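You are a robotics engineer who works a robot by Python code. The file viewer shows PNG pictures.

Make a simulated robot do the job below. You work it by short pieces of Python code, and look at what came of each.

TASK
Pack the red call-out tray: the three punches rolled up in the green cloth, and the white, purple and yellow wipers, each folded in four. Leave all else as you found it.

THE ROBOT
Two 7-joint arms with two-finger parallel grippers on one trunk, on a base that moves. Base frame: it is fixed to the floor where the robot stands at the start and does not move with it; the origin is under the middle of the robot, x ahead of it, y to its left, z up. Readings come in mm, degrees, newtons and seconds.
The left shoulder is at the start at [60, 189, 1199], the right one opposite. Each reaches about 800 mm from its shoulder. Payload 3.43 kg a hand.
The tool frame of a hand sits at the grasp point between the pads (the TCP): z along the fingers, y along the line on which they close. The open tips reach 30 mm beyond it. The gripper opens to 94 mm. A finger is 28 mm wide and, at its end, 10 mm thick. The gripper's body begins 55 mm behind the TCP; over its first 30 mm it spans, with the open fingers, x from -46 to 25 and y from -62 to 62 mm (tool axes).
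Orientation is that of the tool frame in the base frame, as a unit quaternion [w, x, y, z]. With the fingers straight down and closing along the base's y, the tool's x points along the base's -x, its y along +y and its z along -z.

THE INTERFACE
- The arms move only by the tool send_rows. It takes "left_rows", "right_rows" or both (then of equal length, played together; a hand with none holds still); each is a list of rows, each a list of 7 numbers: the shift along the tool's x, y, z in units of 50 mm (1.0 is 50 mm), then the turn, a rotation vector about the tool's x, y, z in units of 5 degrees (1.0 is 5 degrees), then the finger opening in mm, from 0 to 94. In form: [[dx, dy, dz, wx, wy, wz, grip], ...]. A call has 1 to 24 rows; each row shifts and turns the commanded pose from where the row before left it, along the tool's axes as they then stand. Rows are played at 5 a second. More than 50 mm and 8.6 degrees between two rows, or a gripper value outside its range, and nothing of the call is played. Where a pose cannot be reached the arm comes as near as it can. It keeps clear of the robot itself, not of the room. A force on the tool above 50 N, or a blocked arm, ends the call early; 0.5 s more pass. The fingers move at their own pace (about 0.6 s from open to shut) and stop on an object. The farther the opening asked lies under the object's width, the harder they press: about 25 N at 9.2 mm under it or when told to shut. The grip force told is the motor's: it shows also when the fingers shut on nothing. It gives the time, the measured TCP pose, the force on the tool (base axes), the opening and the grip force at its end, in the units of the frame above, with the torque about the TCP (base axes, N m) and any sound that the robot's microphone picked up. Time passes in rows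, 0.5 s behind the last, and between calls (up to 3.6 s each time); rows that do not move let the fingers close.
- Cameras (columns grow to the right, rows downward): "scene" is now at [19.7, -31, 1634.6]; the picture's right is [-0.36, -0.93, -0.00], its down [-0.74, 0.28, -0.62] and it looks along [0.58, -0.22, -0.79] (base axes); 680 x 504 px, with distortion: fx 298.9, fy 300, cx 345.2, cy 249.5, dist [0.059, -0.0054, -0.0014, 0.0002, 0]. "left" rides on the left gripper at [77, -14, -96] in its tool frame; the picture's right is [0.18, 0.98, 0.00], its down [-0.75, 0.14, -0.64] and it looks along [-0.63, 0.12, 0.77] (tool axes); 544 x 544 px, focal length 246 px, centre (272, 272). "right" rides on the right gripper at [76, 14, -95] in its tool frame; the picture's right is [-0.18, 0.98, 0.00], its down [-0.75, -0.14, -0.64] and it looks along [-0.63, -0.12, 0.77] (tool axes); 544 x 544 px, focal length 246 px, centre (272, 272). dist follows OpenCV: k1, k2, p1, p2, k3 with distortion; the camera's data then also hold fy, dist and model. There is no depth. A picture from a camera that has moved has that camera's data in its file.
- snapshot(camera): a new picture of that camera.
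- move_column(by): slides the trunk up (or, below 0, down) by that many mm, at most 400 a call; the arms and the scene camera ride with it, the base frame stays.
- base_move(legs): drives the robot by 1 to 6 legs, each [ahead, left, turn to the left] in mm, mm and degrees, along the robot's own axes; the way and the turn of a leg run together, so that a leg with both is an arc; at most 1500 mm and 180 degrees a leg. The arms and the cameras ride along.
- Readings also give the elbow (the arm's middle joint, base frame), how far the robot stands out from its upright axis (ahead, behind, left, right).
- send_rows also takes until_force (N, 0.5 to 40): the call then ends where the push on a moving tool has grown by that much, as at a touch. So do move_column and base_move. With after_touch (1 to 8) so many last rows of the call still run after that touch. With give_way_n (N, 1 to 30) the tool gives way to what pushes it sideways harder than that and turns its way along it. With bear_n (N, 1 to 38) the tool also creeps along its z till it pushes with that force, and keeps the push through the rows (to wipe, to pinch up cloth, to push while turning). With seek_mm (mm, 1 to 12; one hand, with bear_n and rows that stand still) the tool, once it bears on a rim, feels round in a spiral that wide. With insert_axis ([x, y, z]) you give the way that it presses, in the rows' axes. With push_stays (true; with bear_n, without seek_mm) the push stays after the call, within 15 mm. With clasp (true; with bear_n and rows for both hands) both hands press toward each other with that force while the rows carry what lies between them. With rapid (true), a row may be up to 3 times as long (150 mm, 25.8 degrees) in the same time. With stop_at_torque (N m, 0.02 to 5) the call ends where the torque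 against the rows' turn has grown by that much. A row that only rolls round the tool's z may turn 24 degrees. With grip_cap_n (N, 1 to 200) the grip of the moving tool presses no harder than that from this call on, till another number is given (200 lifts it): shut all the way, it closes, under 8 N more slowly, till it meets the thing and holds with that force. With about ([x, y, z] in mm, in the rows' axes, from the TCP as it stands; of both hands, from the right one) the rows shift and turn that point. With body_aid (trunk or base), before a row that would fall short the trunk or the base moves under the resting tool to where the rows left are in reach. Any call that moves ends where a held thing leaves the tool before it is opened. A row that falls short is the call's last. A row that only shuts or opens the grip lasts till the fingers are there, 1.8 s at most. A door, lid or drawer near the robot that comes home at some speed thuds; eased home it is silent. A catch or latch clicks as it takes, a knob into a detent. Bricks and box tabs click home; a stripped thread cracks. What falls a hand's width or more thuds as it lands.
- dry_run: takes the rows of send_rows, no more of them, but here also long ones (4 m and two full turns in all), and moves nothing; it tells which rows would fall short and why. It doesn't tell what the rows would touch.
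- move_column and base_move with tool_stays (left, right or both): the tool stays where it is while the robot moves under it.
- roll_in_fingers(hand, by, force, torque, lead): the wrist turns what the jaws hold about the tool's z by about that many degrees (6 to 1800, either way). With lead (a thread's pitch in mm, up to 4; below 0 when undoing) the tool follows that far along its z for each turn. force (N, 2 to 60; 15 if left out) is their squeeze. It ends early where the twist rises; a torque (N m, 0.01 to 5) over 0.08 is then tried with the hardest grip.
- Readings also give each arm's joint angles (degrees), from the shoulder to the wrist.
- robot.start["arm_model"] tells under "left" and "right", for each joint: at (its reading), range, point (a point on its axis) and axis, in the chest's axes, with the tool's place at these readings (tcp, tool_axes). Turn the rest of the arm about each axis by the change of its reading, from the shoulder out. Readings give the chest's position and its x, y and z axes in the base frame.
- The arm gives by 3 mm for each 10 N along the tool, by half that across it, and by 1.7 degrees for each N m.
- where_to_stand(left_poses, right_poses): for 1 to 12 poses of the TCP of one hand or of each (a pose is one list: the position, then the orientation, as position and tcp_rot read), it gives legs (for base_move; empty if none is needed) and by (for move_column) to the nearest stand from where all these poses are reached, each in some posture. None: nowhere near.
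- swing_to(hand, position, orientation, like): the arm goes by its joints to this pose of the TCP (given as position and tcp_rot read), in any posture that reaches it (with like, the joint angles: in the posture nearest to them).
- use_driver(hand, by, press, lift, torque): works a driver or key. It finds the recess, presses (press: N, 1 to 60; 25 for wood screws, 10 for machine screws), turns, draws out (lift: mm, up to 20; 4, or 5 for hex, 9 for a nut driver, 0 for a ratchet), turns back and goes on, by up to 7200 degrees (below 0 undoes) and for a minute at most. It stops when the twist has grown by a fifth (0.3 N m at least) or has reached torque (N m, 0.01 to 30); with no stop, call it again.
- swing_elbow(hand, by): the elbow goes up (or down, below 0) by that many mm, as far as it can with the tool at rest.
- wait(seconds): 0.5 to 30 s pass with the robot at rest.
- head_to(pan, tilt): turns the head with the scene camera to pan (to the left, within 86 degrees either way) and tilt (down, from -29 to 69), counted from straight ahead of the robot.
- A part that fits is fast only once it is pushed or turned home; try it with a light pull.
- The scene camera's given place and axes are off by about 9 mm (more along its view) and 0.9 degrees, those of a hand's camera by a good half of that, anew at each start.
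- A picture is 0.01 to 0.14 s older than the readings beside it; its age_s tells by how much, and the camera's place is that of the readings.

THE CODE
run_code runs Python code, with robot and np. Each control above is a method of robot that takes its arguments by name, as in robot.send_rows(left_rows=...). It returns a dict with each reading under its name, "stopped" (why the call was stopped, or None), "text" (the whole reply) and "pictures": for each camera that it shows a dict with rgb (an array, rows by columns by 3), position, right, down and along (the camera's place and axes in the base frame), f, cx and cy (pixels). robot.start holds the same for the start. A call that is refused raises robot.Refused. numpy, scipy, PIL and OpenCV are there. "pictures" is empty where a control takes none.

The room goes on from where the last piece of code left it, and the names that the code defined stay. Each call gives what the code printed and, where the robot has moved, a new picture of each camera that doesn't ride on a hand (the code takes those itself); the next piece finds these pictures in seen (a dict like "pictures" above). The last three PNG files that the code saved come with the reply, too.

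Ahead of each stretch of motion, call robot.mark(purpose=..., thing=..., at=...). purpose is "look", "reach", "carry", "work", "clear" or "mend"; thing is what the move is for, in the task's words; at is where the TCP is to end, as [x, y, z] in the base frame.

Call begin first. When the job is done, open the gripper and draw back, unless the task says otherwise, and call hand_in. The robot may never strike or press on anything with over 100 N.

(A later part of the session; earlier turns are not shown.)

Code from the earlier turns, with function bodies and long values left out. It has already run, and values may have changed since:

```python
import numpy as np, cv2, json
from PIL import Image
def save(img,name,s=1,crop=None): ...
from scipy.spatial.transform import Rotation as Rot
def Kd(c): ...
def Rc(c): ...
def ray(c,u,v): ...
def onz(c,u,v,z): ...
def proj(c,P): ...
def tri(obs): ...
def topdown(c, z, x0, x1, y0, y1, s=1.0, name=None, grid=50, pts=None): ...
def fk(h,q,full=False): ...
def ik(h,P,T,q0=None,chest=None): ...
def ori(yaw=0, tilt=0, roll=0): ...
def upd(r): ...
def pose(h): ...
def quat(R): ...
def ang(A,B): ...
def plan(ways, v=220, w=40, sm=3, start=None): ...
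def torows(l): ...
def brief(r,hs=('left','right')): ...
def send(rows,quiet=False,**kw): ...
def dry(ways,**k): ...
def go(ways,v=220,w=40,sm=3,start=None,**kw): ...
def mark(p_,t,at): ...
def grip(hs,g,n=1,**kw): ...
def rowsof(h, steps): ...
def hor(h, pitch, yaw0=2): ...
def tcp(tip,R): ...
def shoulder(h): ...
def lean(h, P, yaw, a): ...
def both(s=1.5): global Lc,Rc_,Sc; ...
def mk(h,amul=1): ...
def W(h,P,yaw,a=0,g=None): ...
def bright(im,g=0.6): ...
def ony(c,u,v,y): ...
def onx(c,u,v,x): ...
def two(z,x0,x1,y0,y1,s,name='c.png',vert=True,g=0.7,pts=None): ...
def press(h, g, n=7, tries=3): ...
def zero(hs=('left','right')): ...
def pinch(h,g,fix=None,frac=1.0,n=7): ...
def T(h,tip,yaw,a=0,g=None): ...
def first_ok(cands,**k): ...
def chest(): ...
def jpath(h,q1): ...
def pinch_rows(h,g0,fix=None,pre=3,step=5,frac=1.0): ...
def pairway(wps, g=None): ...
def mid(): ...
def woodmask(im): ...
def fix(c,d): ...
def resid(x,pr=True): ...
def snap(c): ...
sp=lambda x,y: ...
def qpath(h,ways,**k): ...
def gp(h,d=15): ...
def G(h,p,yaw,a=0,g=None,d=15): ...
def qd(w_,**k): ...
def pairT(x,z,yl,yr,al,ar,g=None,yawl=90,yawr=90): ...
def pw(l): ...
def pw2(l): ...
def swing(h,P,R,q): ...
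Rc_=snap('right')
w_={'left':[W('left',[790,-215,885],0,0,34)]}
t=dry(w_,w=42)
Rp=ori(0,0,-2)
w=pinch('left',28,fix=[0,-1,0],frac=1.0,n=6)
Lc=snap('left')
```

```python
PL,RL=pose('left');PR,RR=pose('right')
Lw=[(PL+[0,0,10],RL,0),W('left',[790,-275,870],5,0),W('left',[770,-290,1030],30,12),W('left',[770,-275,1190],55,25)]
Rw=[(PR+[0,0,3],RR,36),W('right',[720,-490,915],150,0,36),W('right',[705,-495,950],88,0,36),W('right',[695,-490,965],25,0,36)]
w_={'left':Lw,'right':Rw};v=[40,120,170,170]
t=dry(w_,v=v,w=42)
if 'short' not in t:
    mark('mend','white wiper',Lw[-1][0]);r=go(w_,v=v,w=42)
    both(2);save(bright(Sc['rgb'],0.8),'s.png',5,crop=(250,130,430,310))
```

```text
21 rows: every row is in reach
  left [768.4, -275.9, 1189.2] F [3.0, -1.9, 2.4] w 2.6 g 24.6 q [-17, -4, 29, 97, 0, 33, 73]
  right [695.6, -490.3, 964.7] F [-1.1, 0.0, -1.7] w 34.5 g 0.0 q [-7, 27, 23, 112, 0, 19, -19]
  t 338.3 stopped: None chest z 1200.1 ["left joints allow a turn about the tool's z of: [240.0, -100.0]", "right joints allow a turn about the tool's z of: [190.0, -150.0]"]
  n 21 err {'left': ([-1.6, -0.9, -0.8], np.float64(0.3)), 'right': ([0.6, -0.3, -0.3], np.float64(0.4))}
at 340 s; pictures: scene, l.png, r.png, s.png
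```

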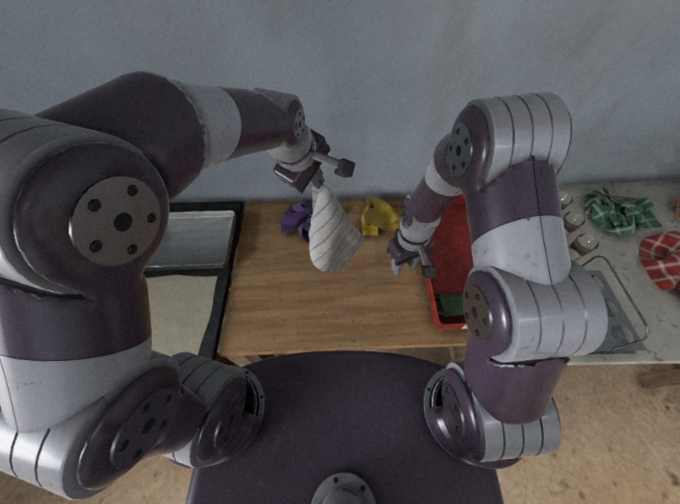

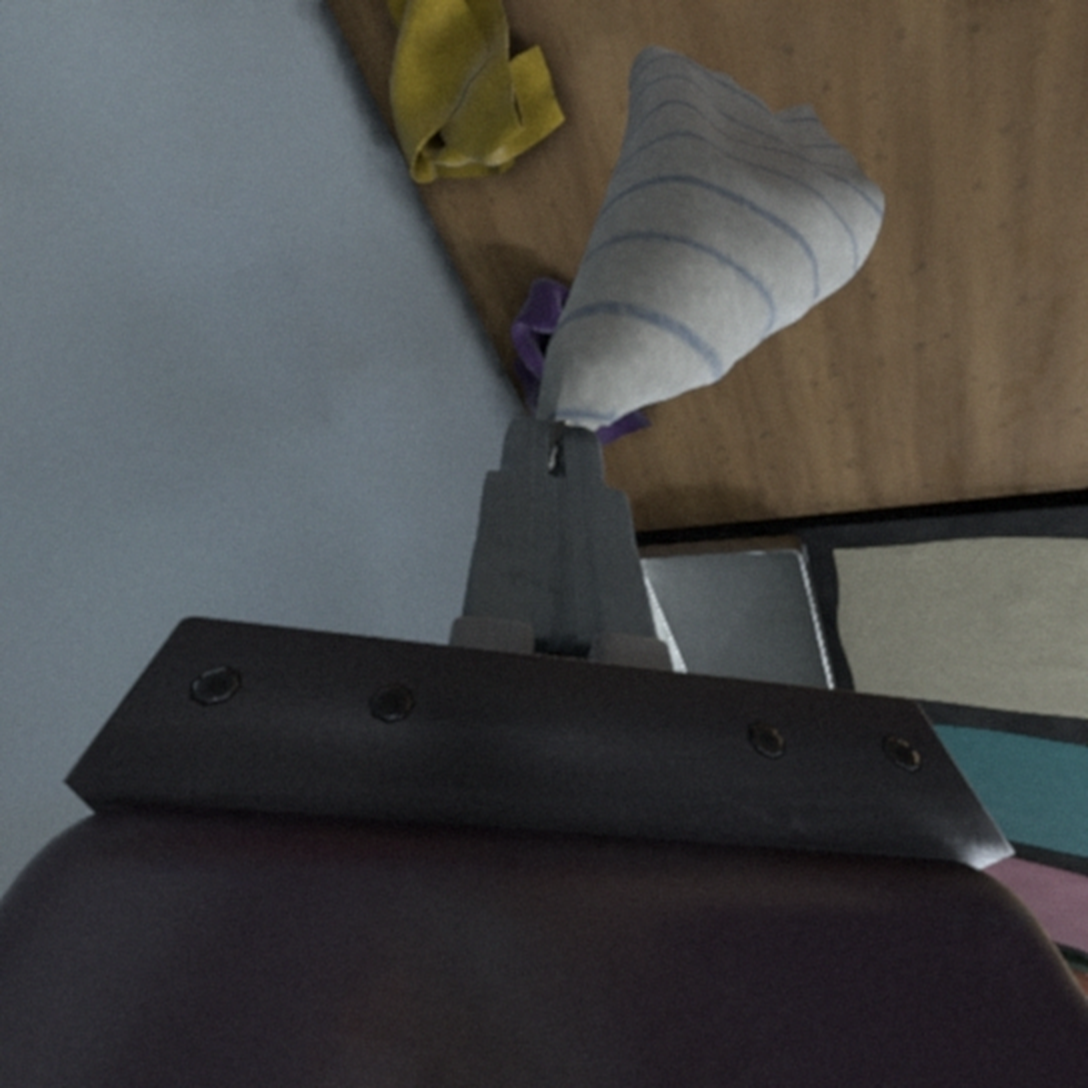

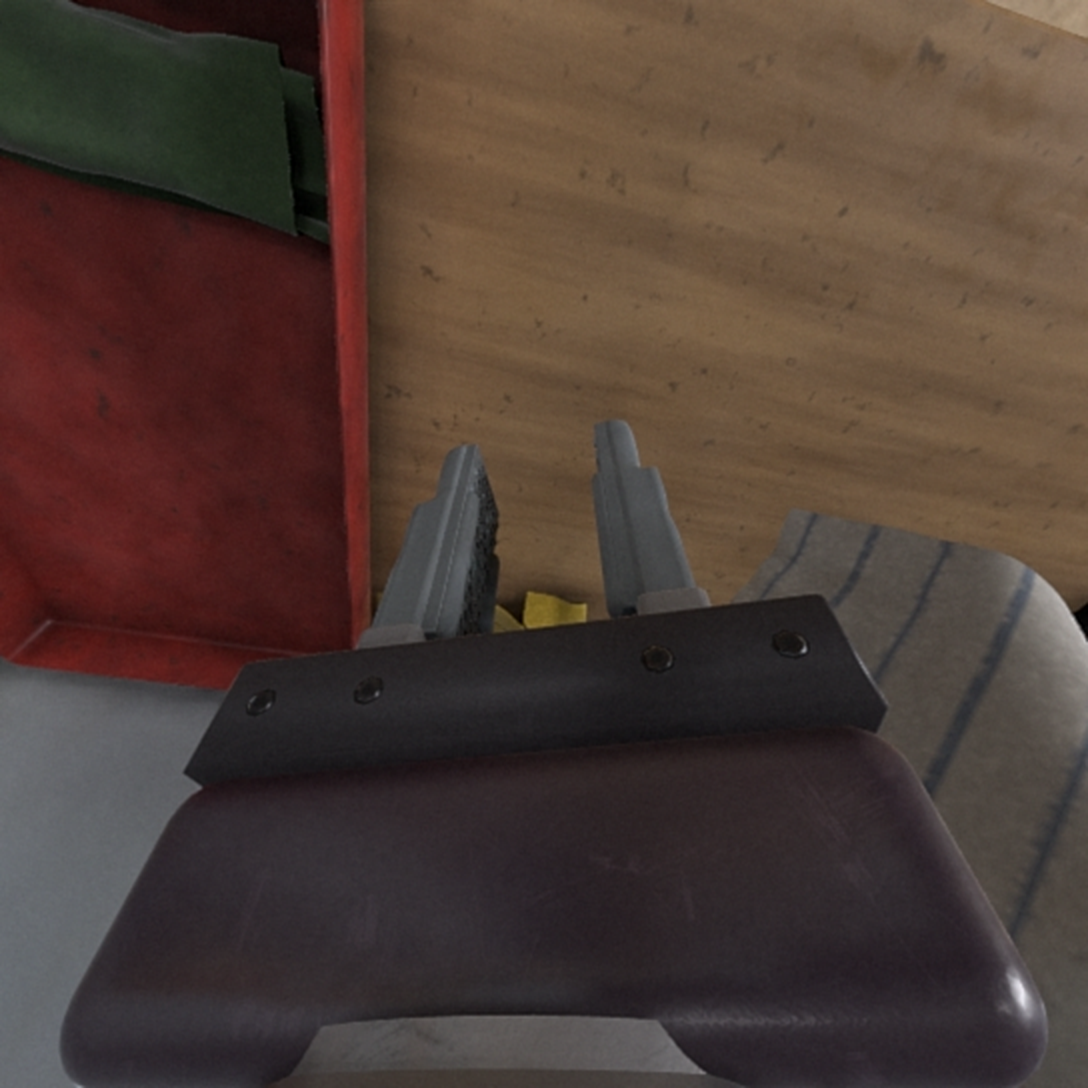

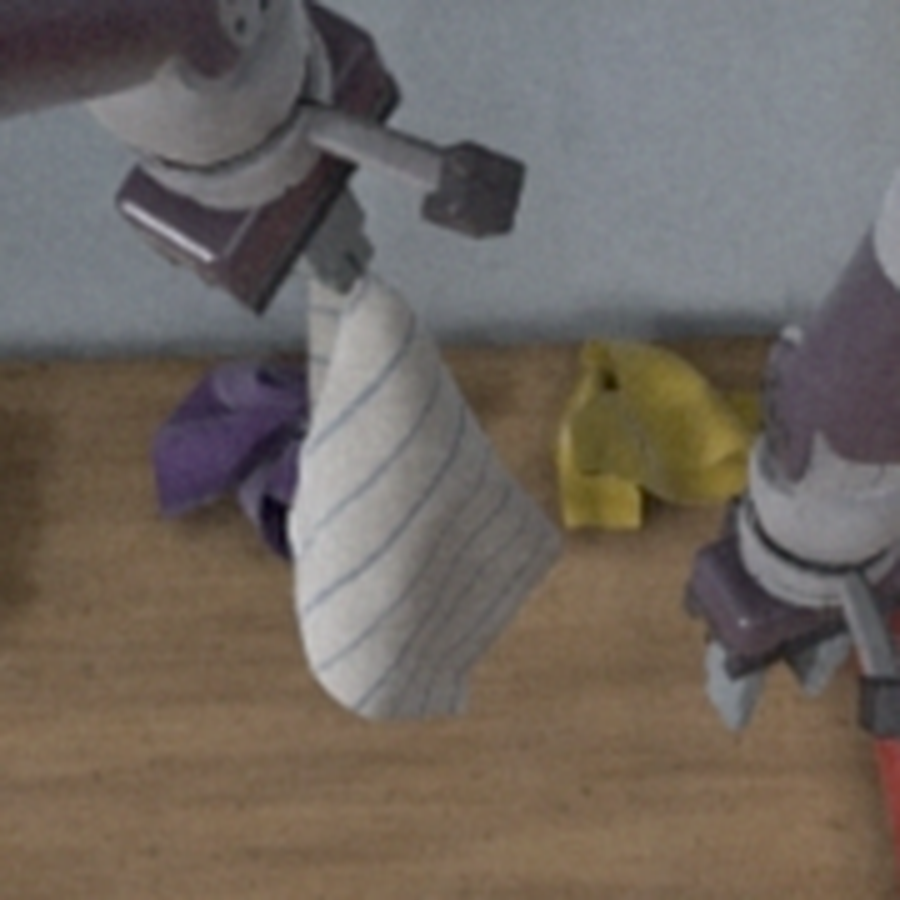

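```python
w_={'left':[W('left',[775,-255,1195],152,25)]}
t=dry(w_,w=42)
if 'short' not in t:
    mark('mend','white wiper',w_['left'][0][0]);r=go(w_,w=42)
    both(2);save(bright(Sc['rgb'],0.8),'s.png',5,crop=(250,130,430,310))
```

```text
14 rows: every row is in reach
  left [775.4, -255.6, 1194.4] F [3.8, -2.7, 3.6] w 2.6 g 25.2 q [-14, -4, 28, 97, -1, 34, 167]
  t 344.6 stopped: None chest z 1200.2 ["left joints allow a turn about the tool's z of: [340.0, 0.0]"]
  n 14 err {'left': ([0.4, -0.6, -0.6], np.float64(0.3))}
at 347 s; pictures: scene, l.png, r.png, s.png
```

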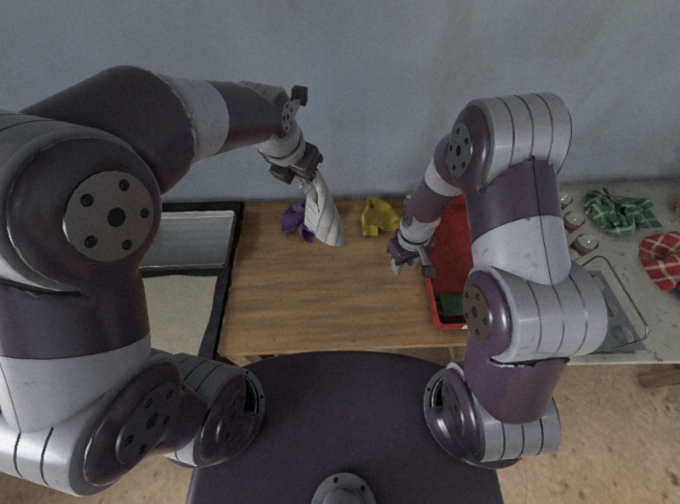

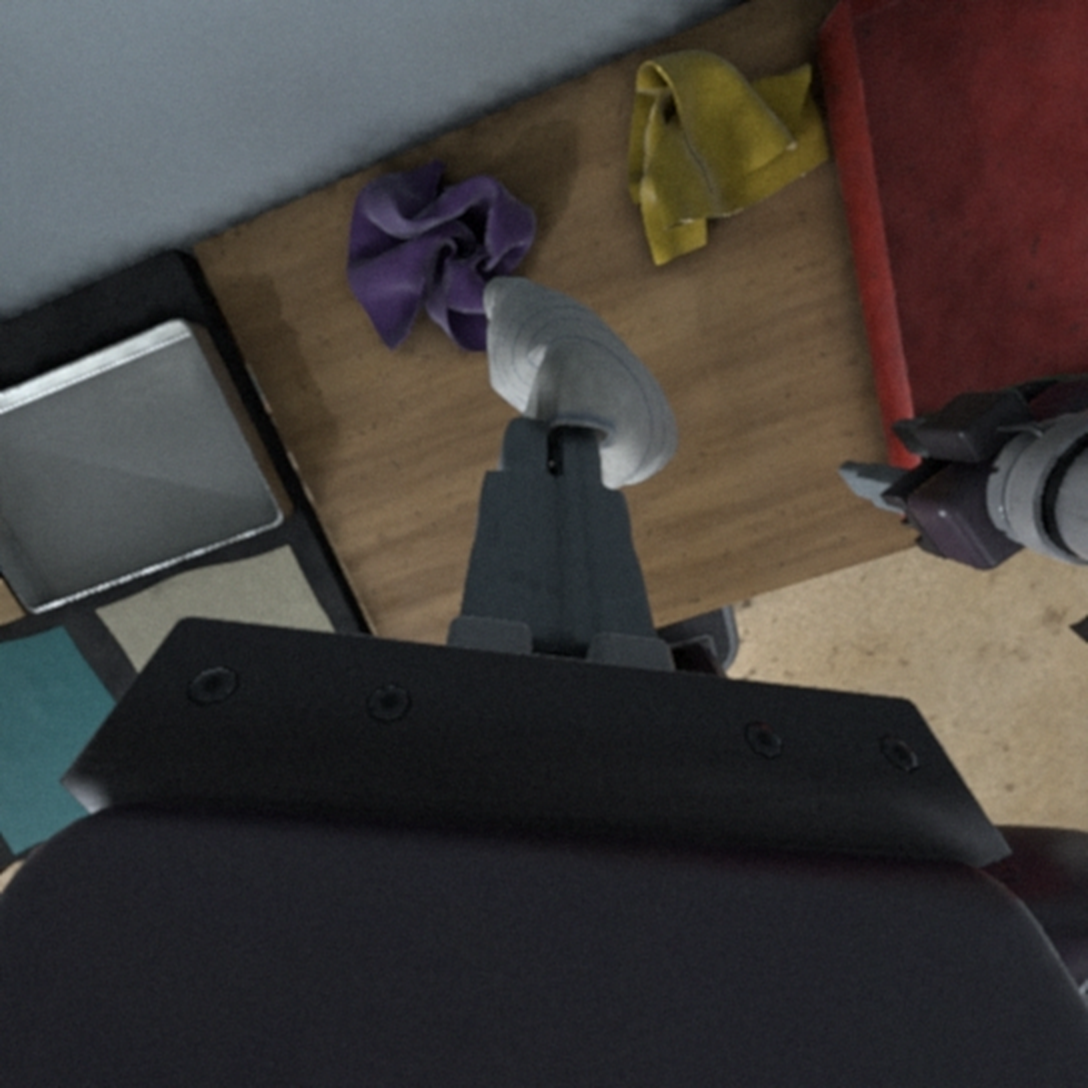

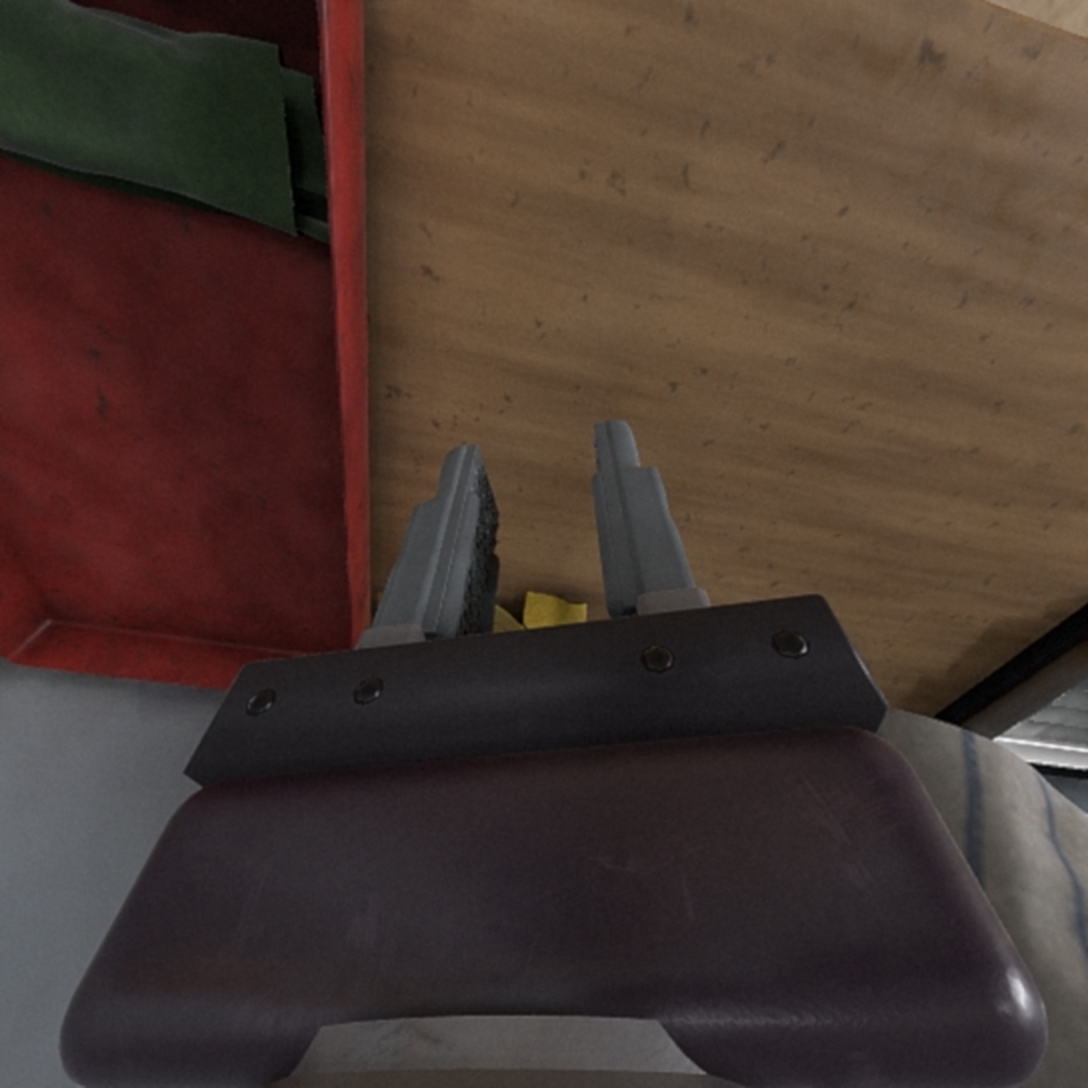

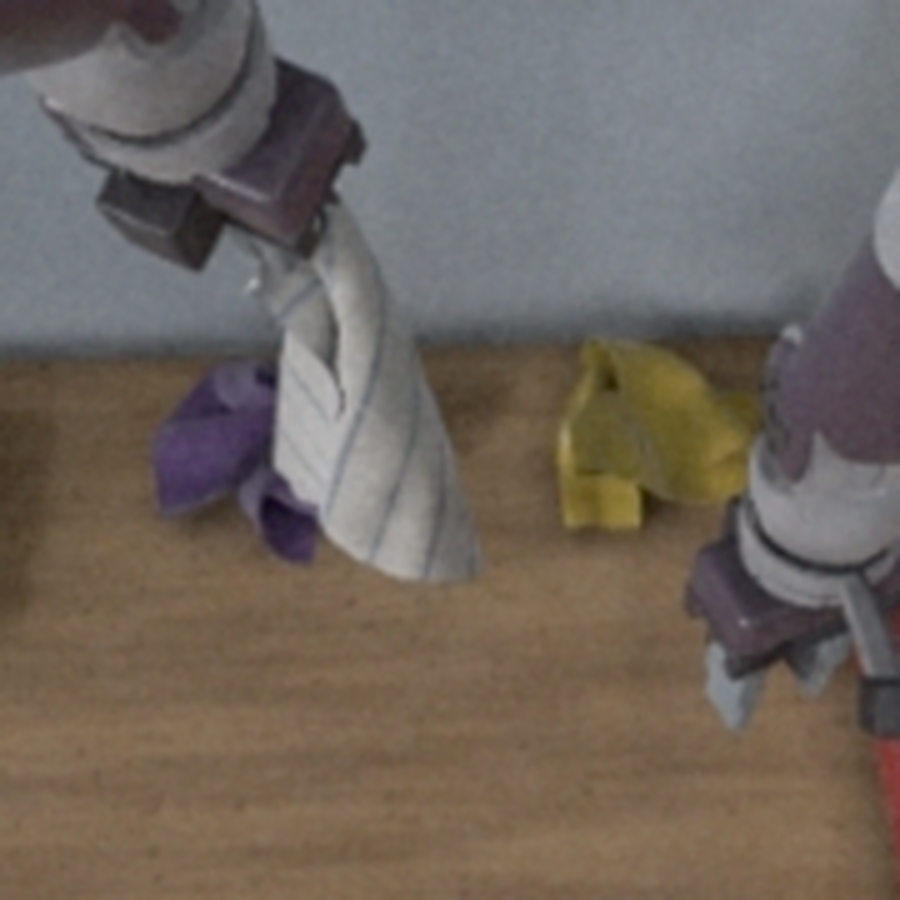

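```python
def avg(c,n=6):
    ps=[snap(c) for i in range(n)];return dict(ps[-1],rgb=np.mean([p_['rgb'].astype(float) for p_ in ps],0))
def enh(img,crop,s,name,lo=1,hi=99.5,sharp=1.0):
    a=np.asarray(img,float)[crop[1]:crop[3],crop[0]:crop[2]]
    a=cv2.resize(a,None,fx=s,fy=s,interpolation=cv2.INTER_LANCZOS4)
    a=a+sharp*(a-cv2.GaussianBlur(a,(0,0),1.3*s))
    l,h=np.percentile(a,[lo,hi]);Image.fromarray((np.clip((a-l)/(h-l),0,1)*255).astype(np.uint8)).save(name)
Sm=avg('scene');enh(Sm['rgb'],(285,160,360,255),11,'s.png')
Lm=avg('left',3);enh(Lm['rgb'],(220,120,360,260),7,'l.png')
```

```text
at 348 s; pictures: s.png, l.png
```

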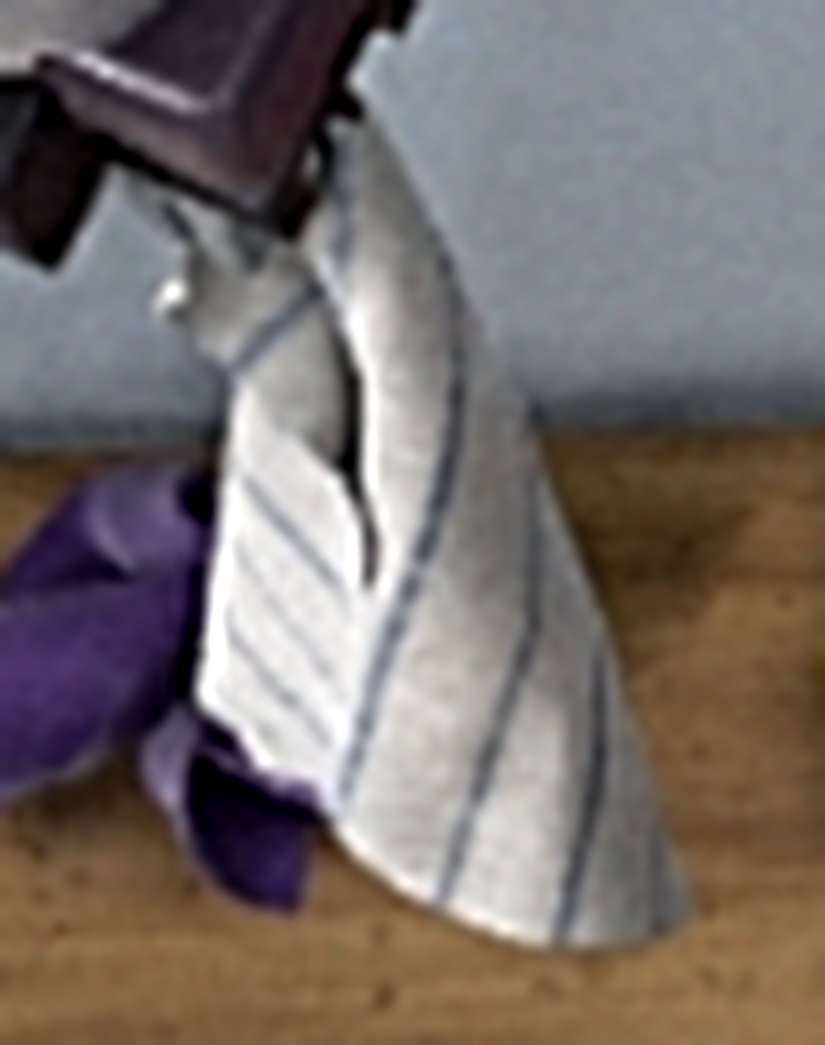

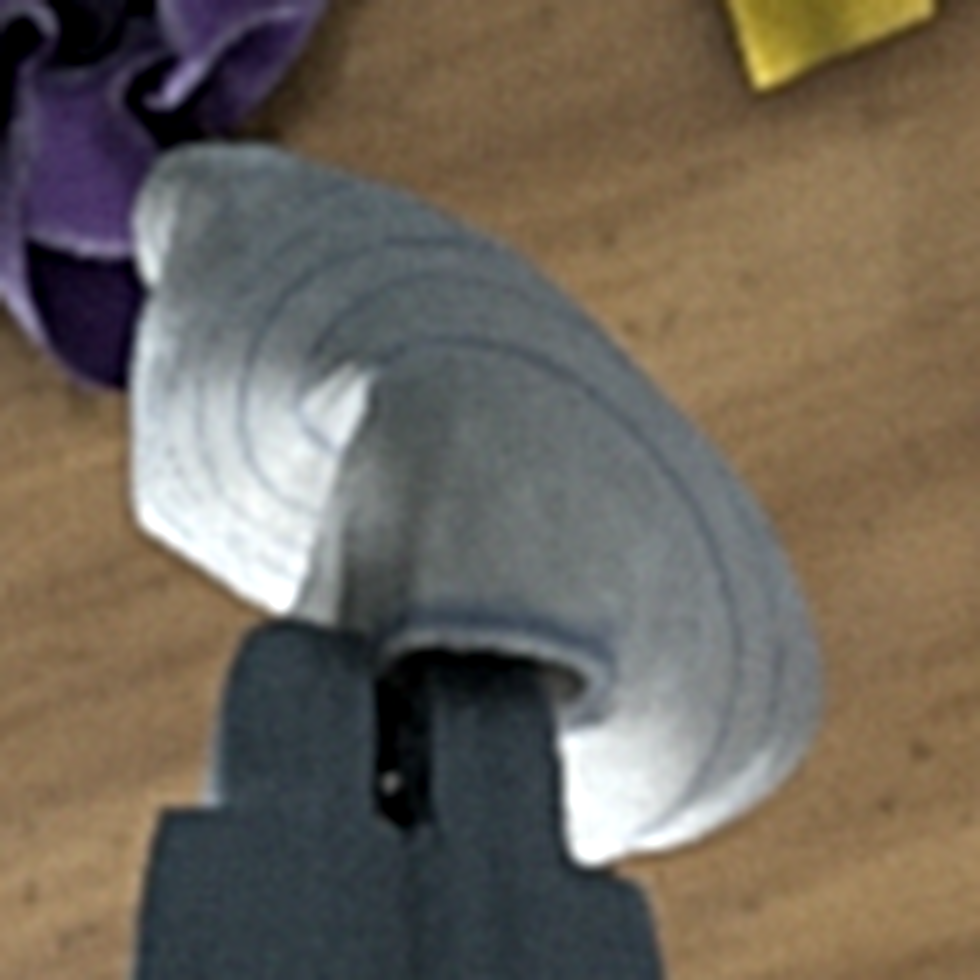

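```python
def latR(h,P,yaw,a,lat):
    # lat>0: fingers also point toward +y
    return Rot.from_euler('x',lat,degrees=True).as_matrix()@lean(h,P,yaw,a)
P1=np.array([770,-230,1195.])
w_={'left':[W('left',[775,-250,1195],65,25),(np.array([772,-240,1195.]),latR('left',P1,-25,28,-5),0),(P1,latR('left',P1,-115,28,-28),0)]}
t=dry(w_,w=42);print(ik('left',P1,w_['left'][-1][1],np.array([-14,-4,28,97,-1,34,-100.]),chest()))
```

```text
33 rows: every row is in reach
(array([   3.5,  -17. ,   49.7,   91.2,   54.5,   40. , -149.7]), 0.0)
at 348 s; pictures: scene
```

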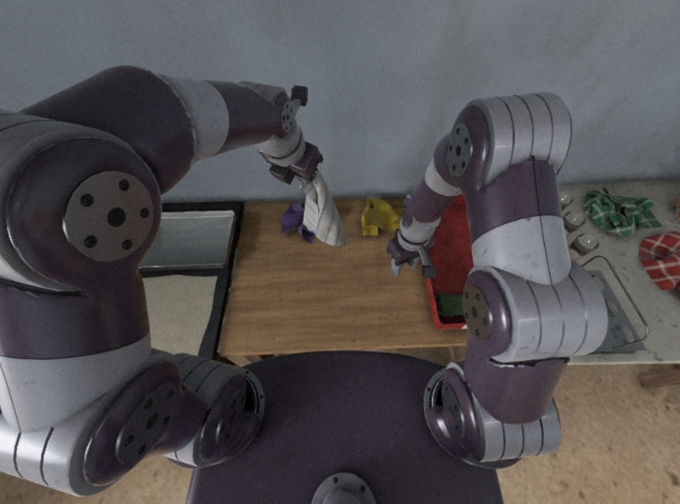

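```python
mark('mend','white wiper',P1);r=go(w_,w=42)
both(2);Sm=avg('scene');enh(Sm['rgb'],(270,150,390,290),7,'s.png',sharp=0.6)
```

```text
left [771.4, -229.4, 1195.1] F [0.6, -0.2, -0.3] w 2.4 g 25.4 q [4, -18, 51, 90, 55, 41, -150]
  t 355.9 stopped: None chest z 1202.4 ["left joints allow a turn about the tool's z of: [20.0, -330.0]"]
  n 33 err {'left': ([1.4, 0.6, 0.1], np.float64(0.3))}
at 359 s; pictures: scene, l.png, r.png, s.png
```

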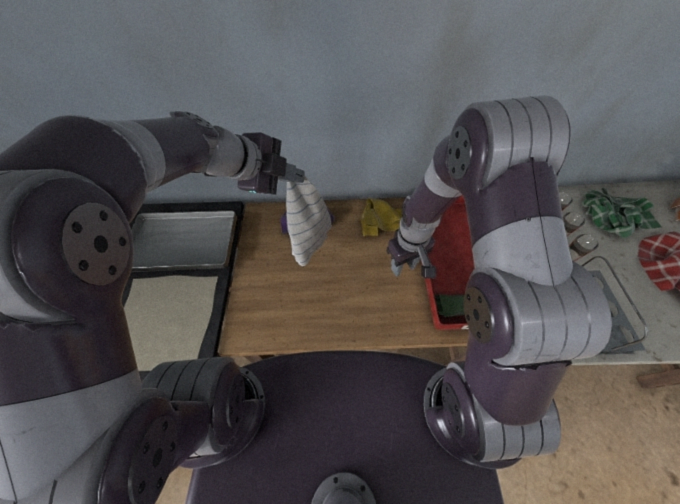

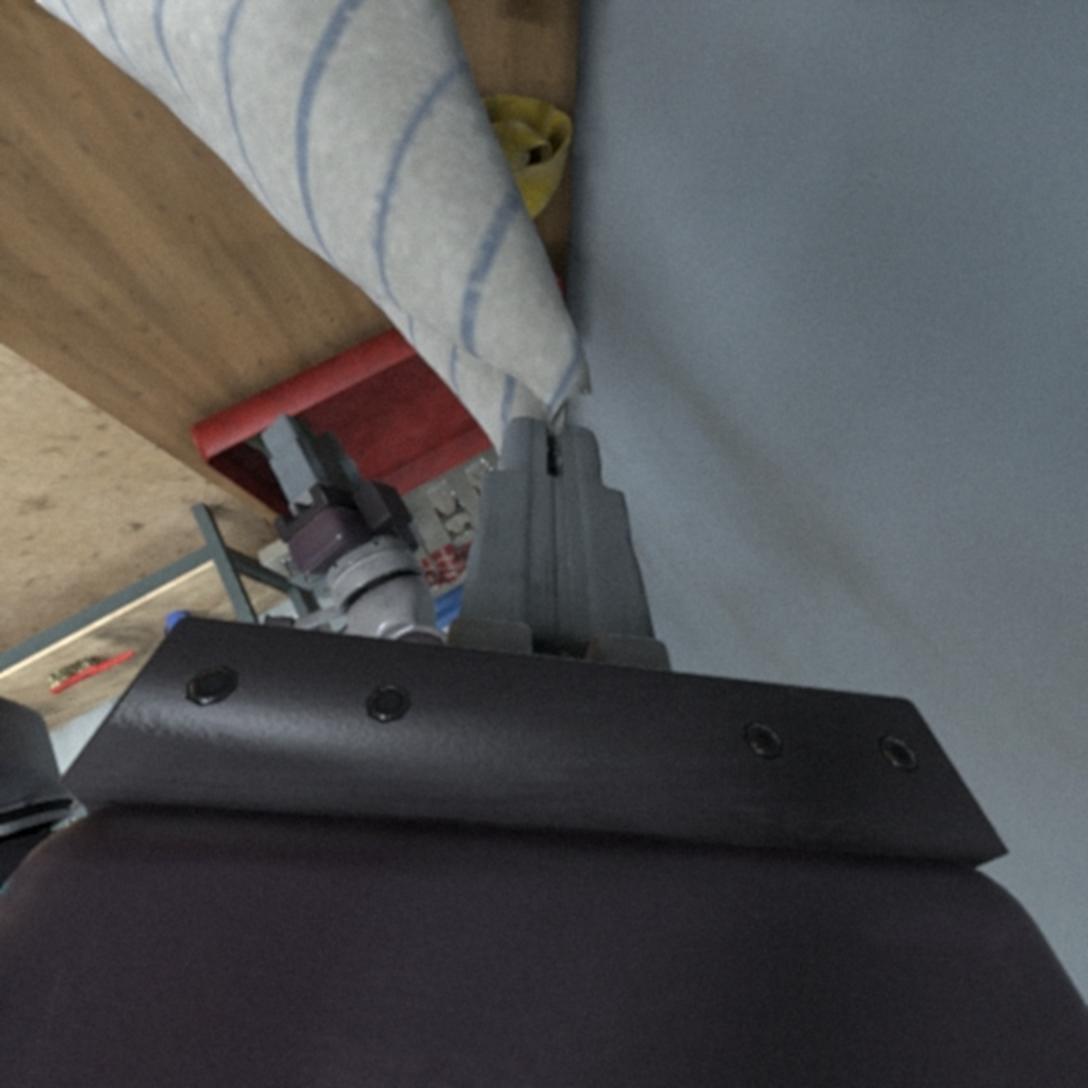

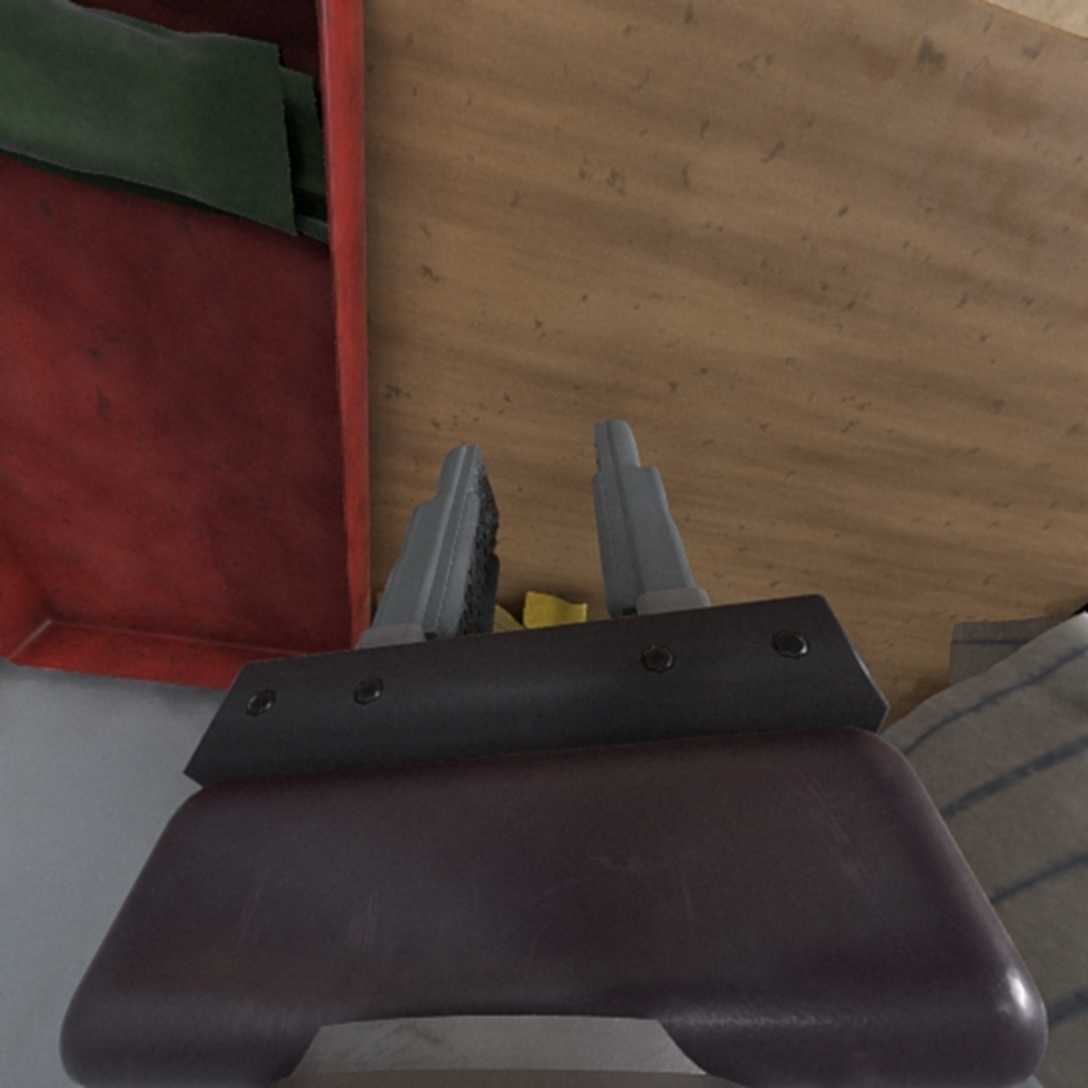

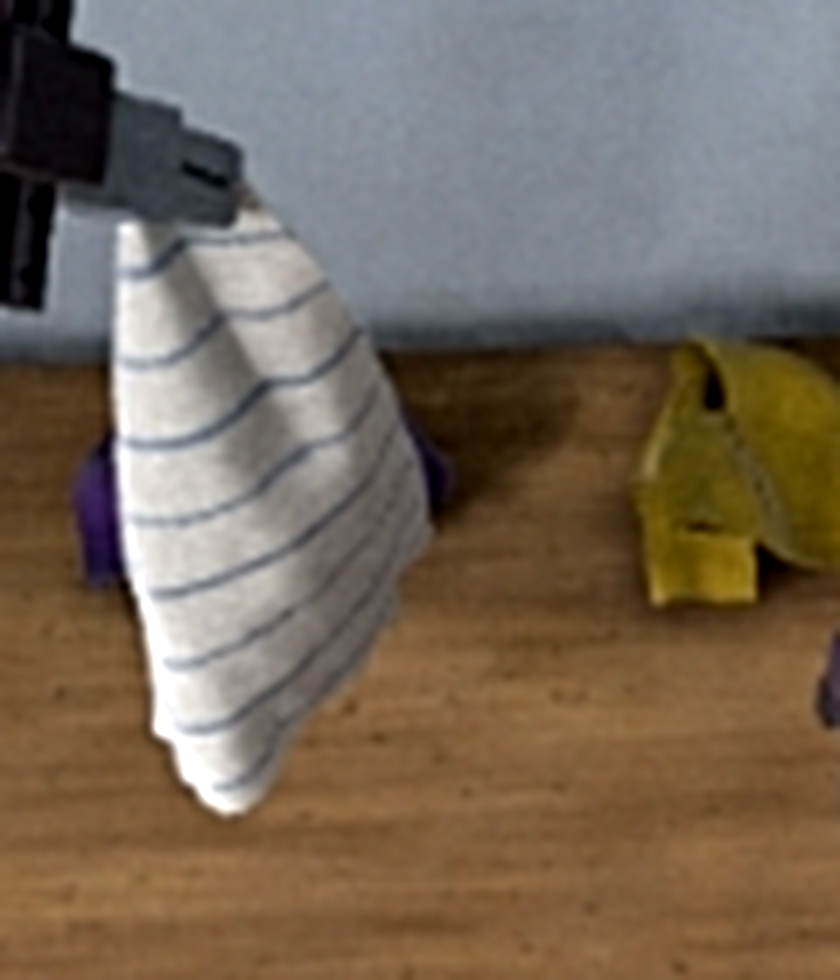

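```python
def onsph(c,u,v,O,r):
    o=np.array(c['position'],float);d=ray(c,u,v);d=d[1] if isinstance(d,tuple) else d;d=d/np.linalg.norm(d)
    b=d@(O-o);q=b*b-((O-o)@(O-o)-r*r);return o+d*(b+np.sqrt(max(q,0)))
P,R=pose('left');A=P+30*R[:,2]-14*R[:,0];print(A)
print(onsph(Sc,270+430/7,150+530/7,A,235))
# stripe ends along the right silhouette, 29 mm apart
for k,(u,v) in enumerate([(290,233),(328,283),(362,328),(383,378),(398,412)]): print(onsph(Sc,270+u/7,150+v/7,A,20+29*k).round())
print('low corner',tri([(Rc_,476.5,311.5),(Sc,270+398/7,150+610/7)]))
print('lower edge',onsph(Sc,270+230/7,150+812/7,A,280),onsph(Sc,270+330/7,150+680/7,A,250))
enh(Rc_['rgb'],(420,280,544,480),5,'r.png',sharp=0.3)
```

```text
[ 779.60967603 -256.37566292 1177.75310318]
[ 824.52468721 -301.60240125  951.56251118]
[ 781. -268. 1161.]
[ 787. -277. 1134.]
[ 792. -286. 1107.]
[ 796. -291. 1078.]
[ 804. -294. 1049.]
low corner (array([ 765.3, -287.3,  927. ]), [30.9, 30.9])
lower edge [ 721.46781872 -222.71960553  905.93184899] [ 768.56130719 -261.865795    928.05770475]
at 359 s; pictures: r.png
```

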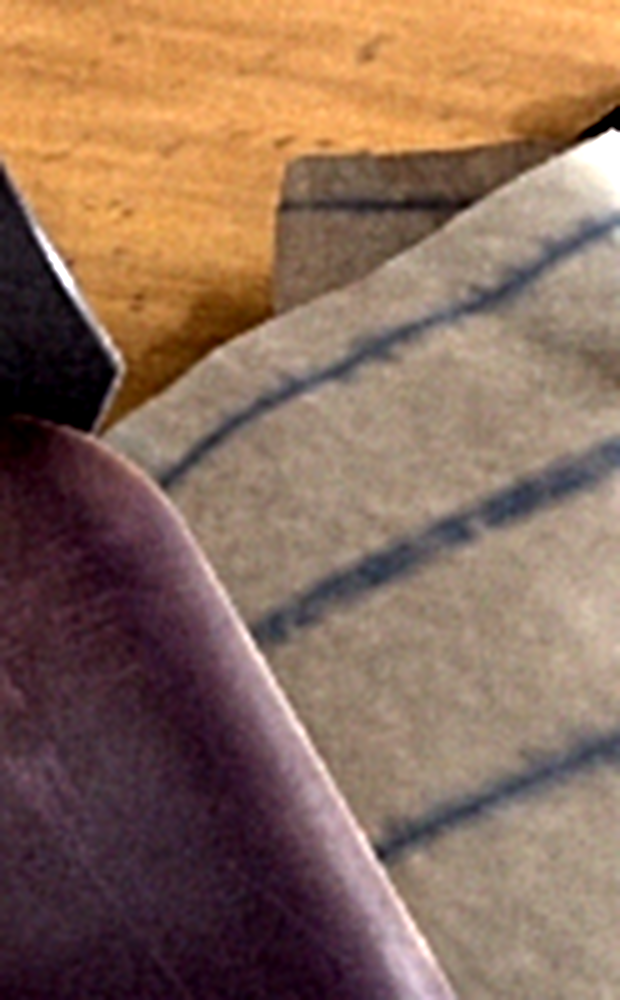

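```python
def TL(h,tip,yaw,a,lat,g=None):
    R=latR(h,tip,yaw,a,lat);return (tcp(tip,R),R,g)
w_={'left':[TL('left',[690,-335,1145],-115,22,-22),TL('left',[695,-325,1118],-115,20,-20),TL('left',[760,-240,1000],-112,10,-10),TL('left',[820,-150,890],-105,5,0)]}
v=[150,100,150,150];t=dry(w_,v=v)
if 'short' not in t:
    mark('mend','white wiper',w_['left'][-1][0]);r=go(w_,v=v)
    both(2);Sm=avg('scene');enh(Sm['rgb'],(250,190,390,320),7,'s.png',sharp=0.6)
```

```text
18 rows: every row is in reach
  left [816.5, -149.3, 919.2] F [-0.2, 0.3, 0.0] w 2.6 g 24.9 q [0, 42, 30, 80, 0, 24, -105]
  t 363.1 stopped: None chest z 1205.3 ["left joints allow a turn about the tool's z of: [60.0, -270.0]"]
  n 18 err {'left': ([-0.9, 0.7, -0.7], np.float64(0.3))}
at 363 s; pictures: scene, l.png, r.png, s.png
```

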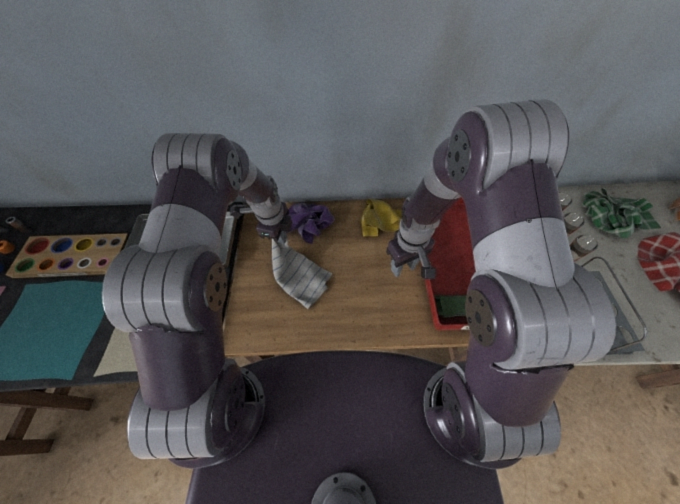

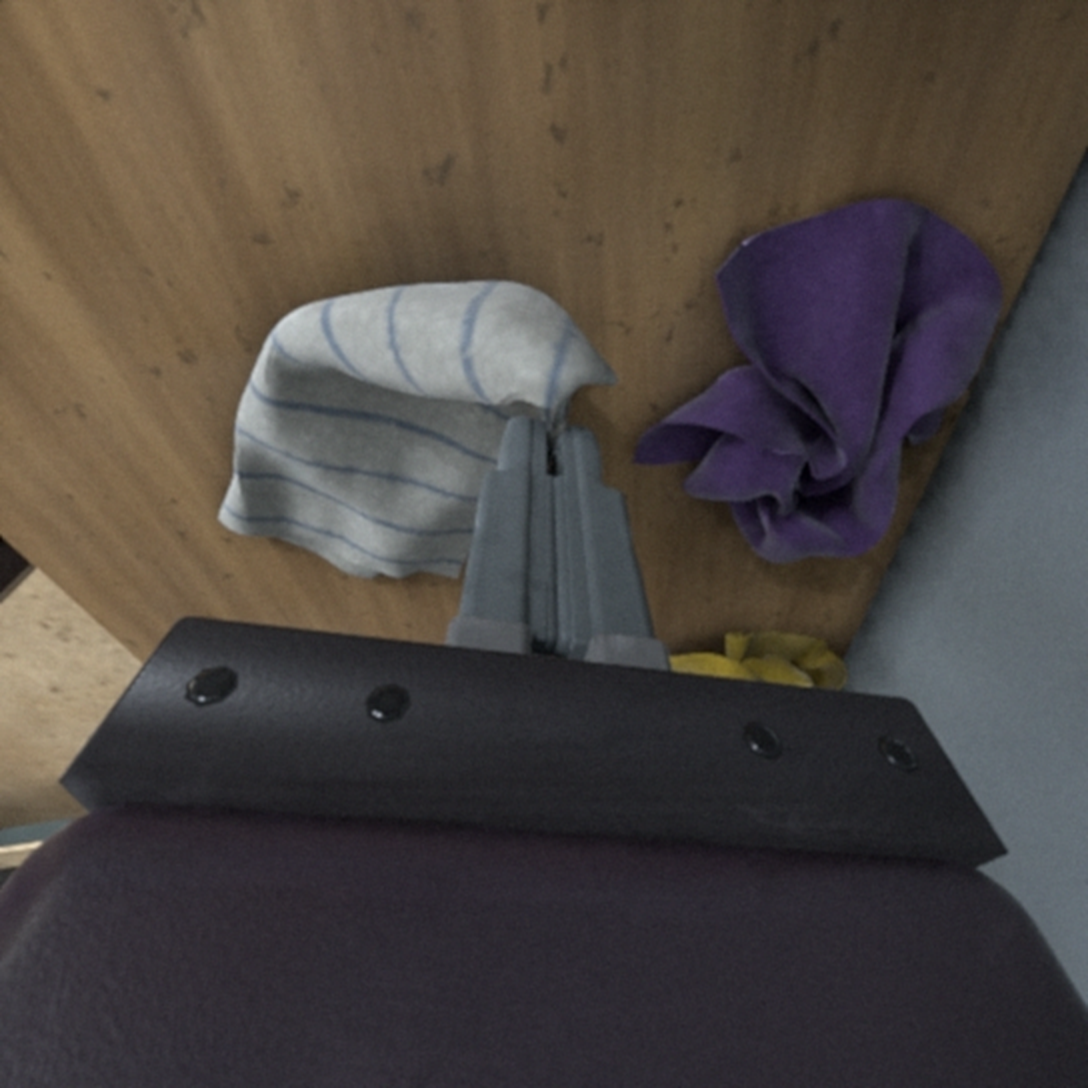

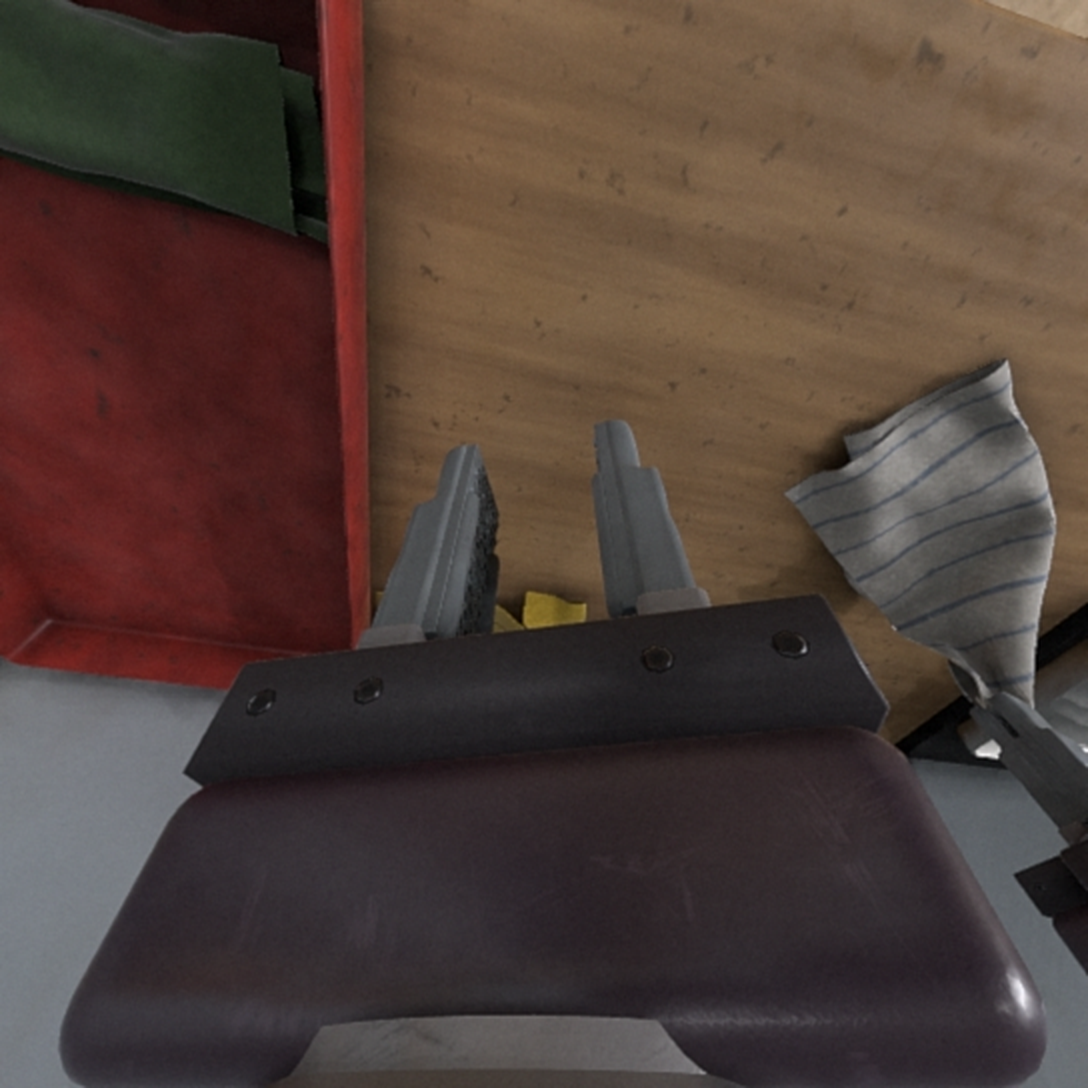

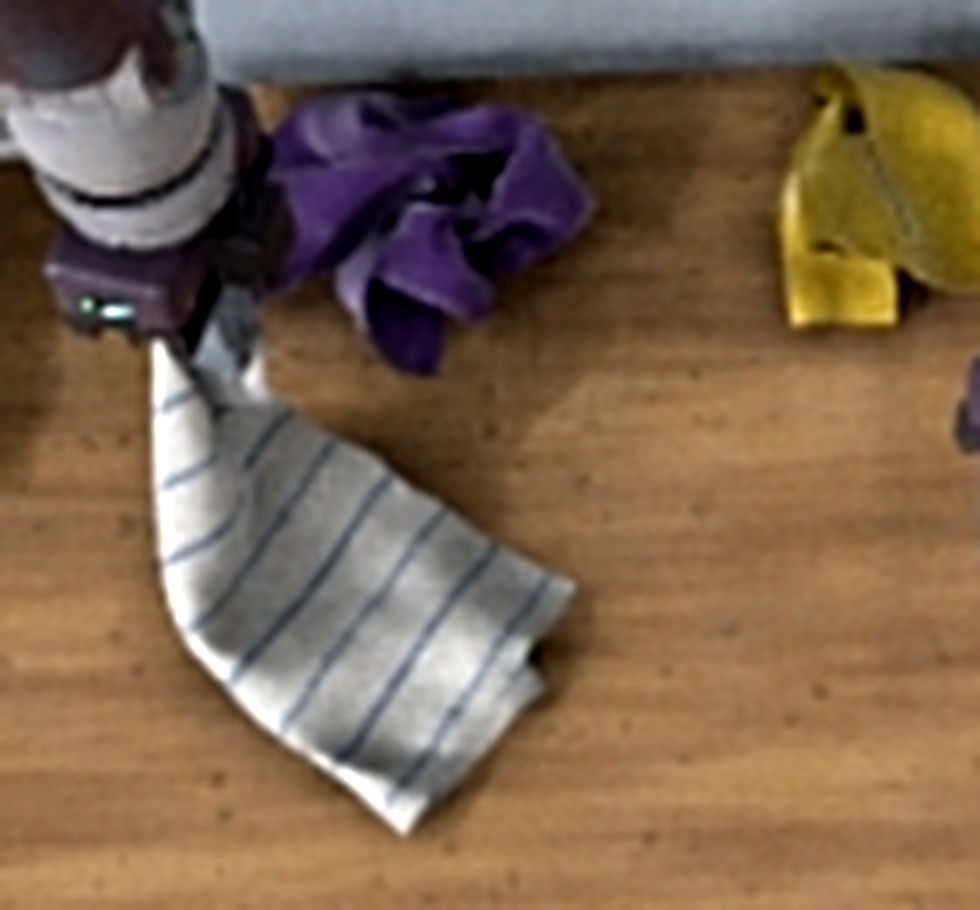

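```python
print(tri([(Rc_,392.5,247),(Sc,250+575/7,190+585/7)]))
print(tri([(Rc_,422,218.5),(Sc,250+545/7,190+690/7)]))
print(tri([(Rc_,447,314),(Sc,250+380/7,190+460/7)]))
print(onz(Rc_,392.5,247,781),onz(Sc,250+575/7,190+585/7,781))
topdown(dict(Rc_,rgb=bright(Rc_['rgb'],0.7)),783,630,860,-360,-130,4,'c.png',grid=20)
```

```text
(array([ 766.3, -297.9,  773.6]), [1.4, 1.4])
(array([ 716.4, -285.1,  772.2]), [0.3, 0.3])
(array([ 804.6, -214.1,  836.8]), [6.0, 6.0])
[ 760.98442884 -303.82845411  781.        ] [ 764.05390247 -298.14708174  781.        ]
at 363 s; pictures: c.png
```

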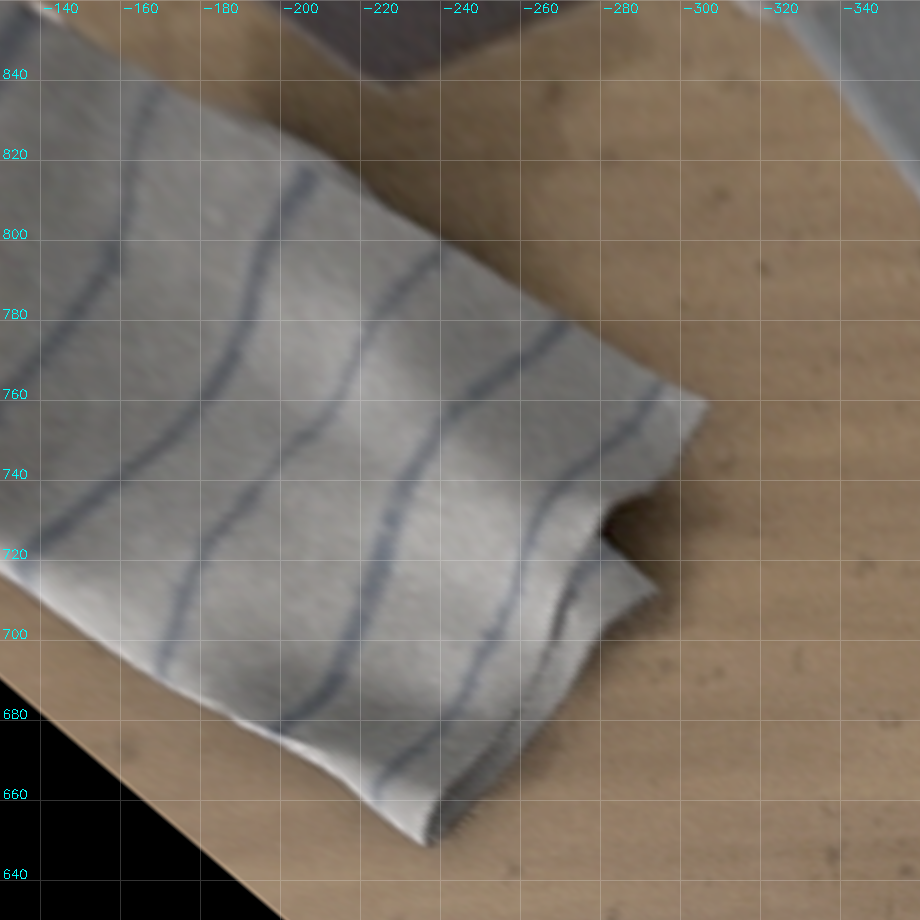

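```python
Rp=ori(59)
w_={'right':[(tcp([745,-330,880],Rp),ori(52),28),(tcp([759,-287,822],Rp),Rp,26)]}
t=dry(w_,v=[200,130])
if 'short' not in t:
    mark('mend','white wiper',[761,-283,812]);r=go(w_,v=[200,130])
    Rc_=snap('right');save(Rc_['rgb'],'r.png',2)
    topdown(dict(Rc_,rgb=bright(Rc_['rgb'],0.7)),781,700,840,-350,-210,6,'c.png',grid=20,pts=[gp('right',30)])
```

```text
10 rows: every row is in reach
  right [759.3, -286.0, 852.4] F [-0.2, 0.2, -0.6] w 25.5 g 0.2 q [-32, 59, 21, 71, 0, 30, -28]
  t 365.4 stopped: None chest z 1198.2 ["right joints allow a turn about the tool's z of: [200.0, -140.0]"]
  n 10 err {'right': ([0.3, 1.0, 0.4], np.float64(0.4))}
at 365 s; pictures: scene, r.png, c.png
```

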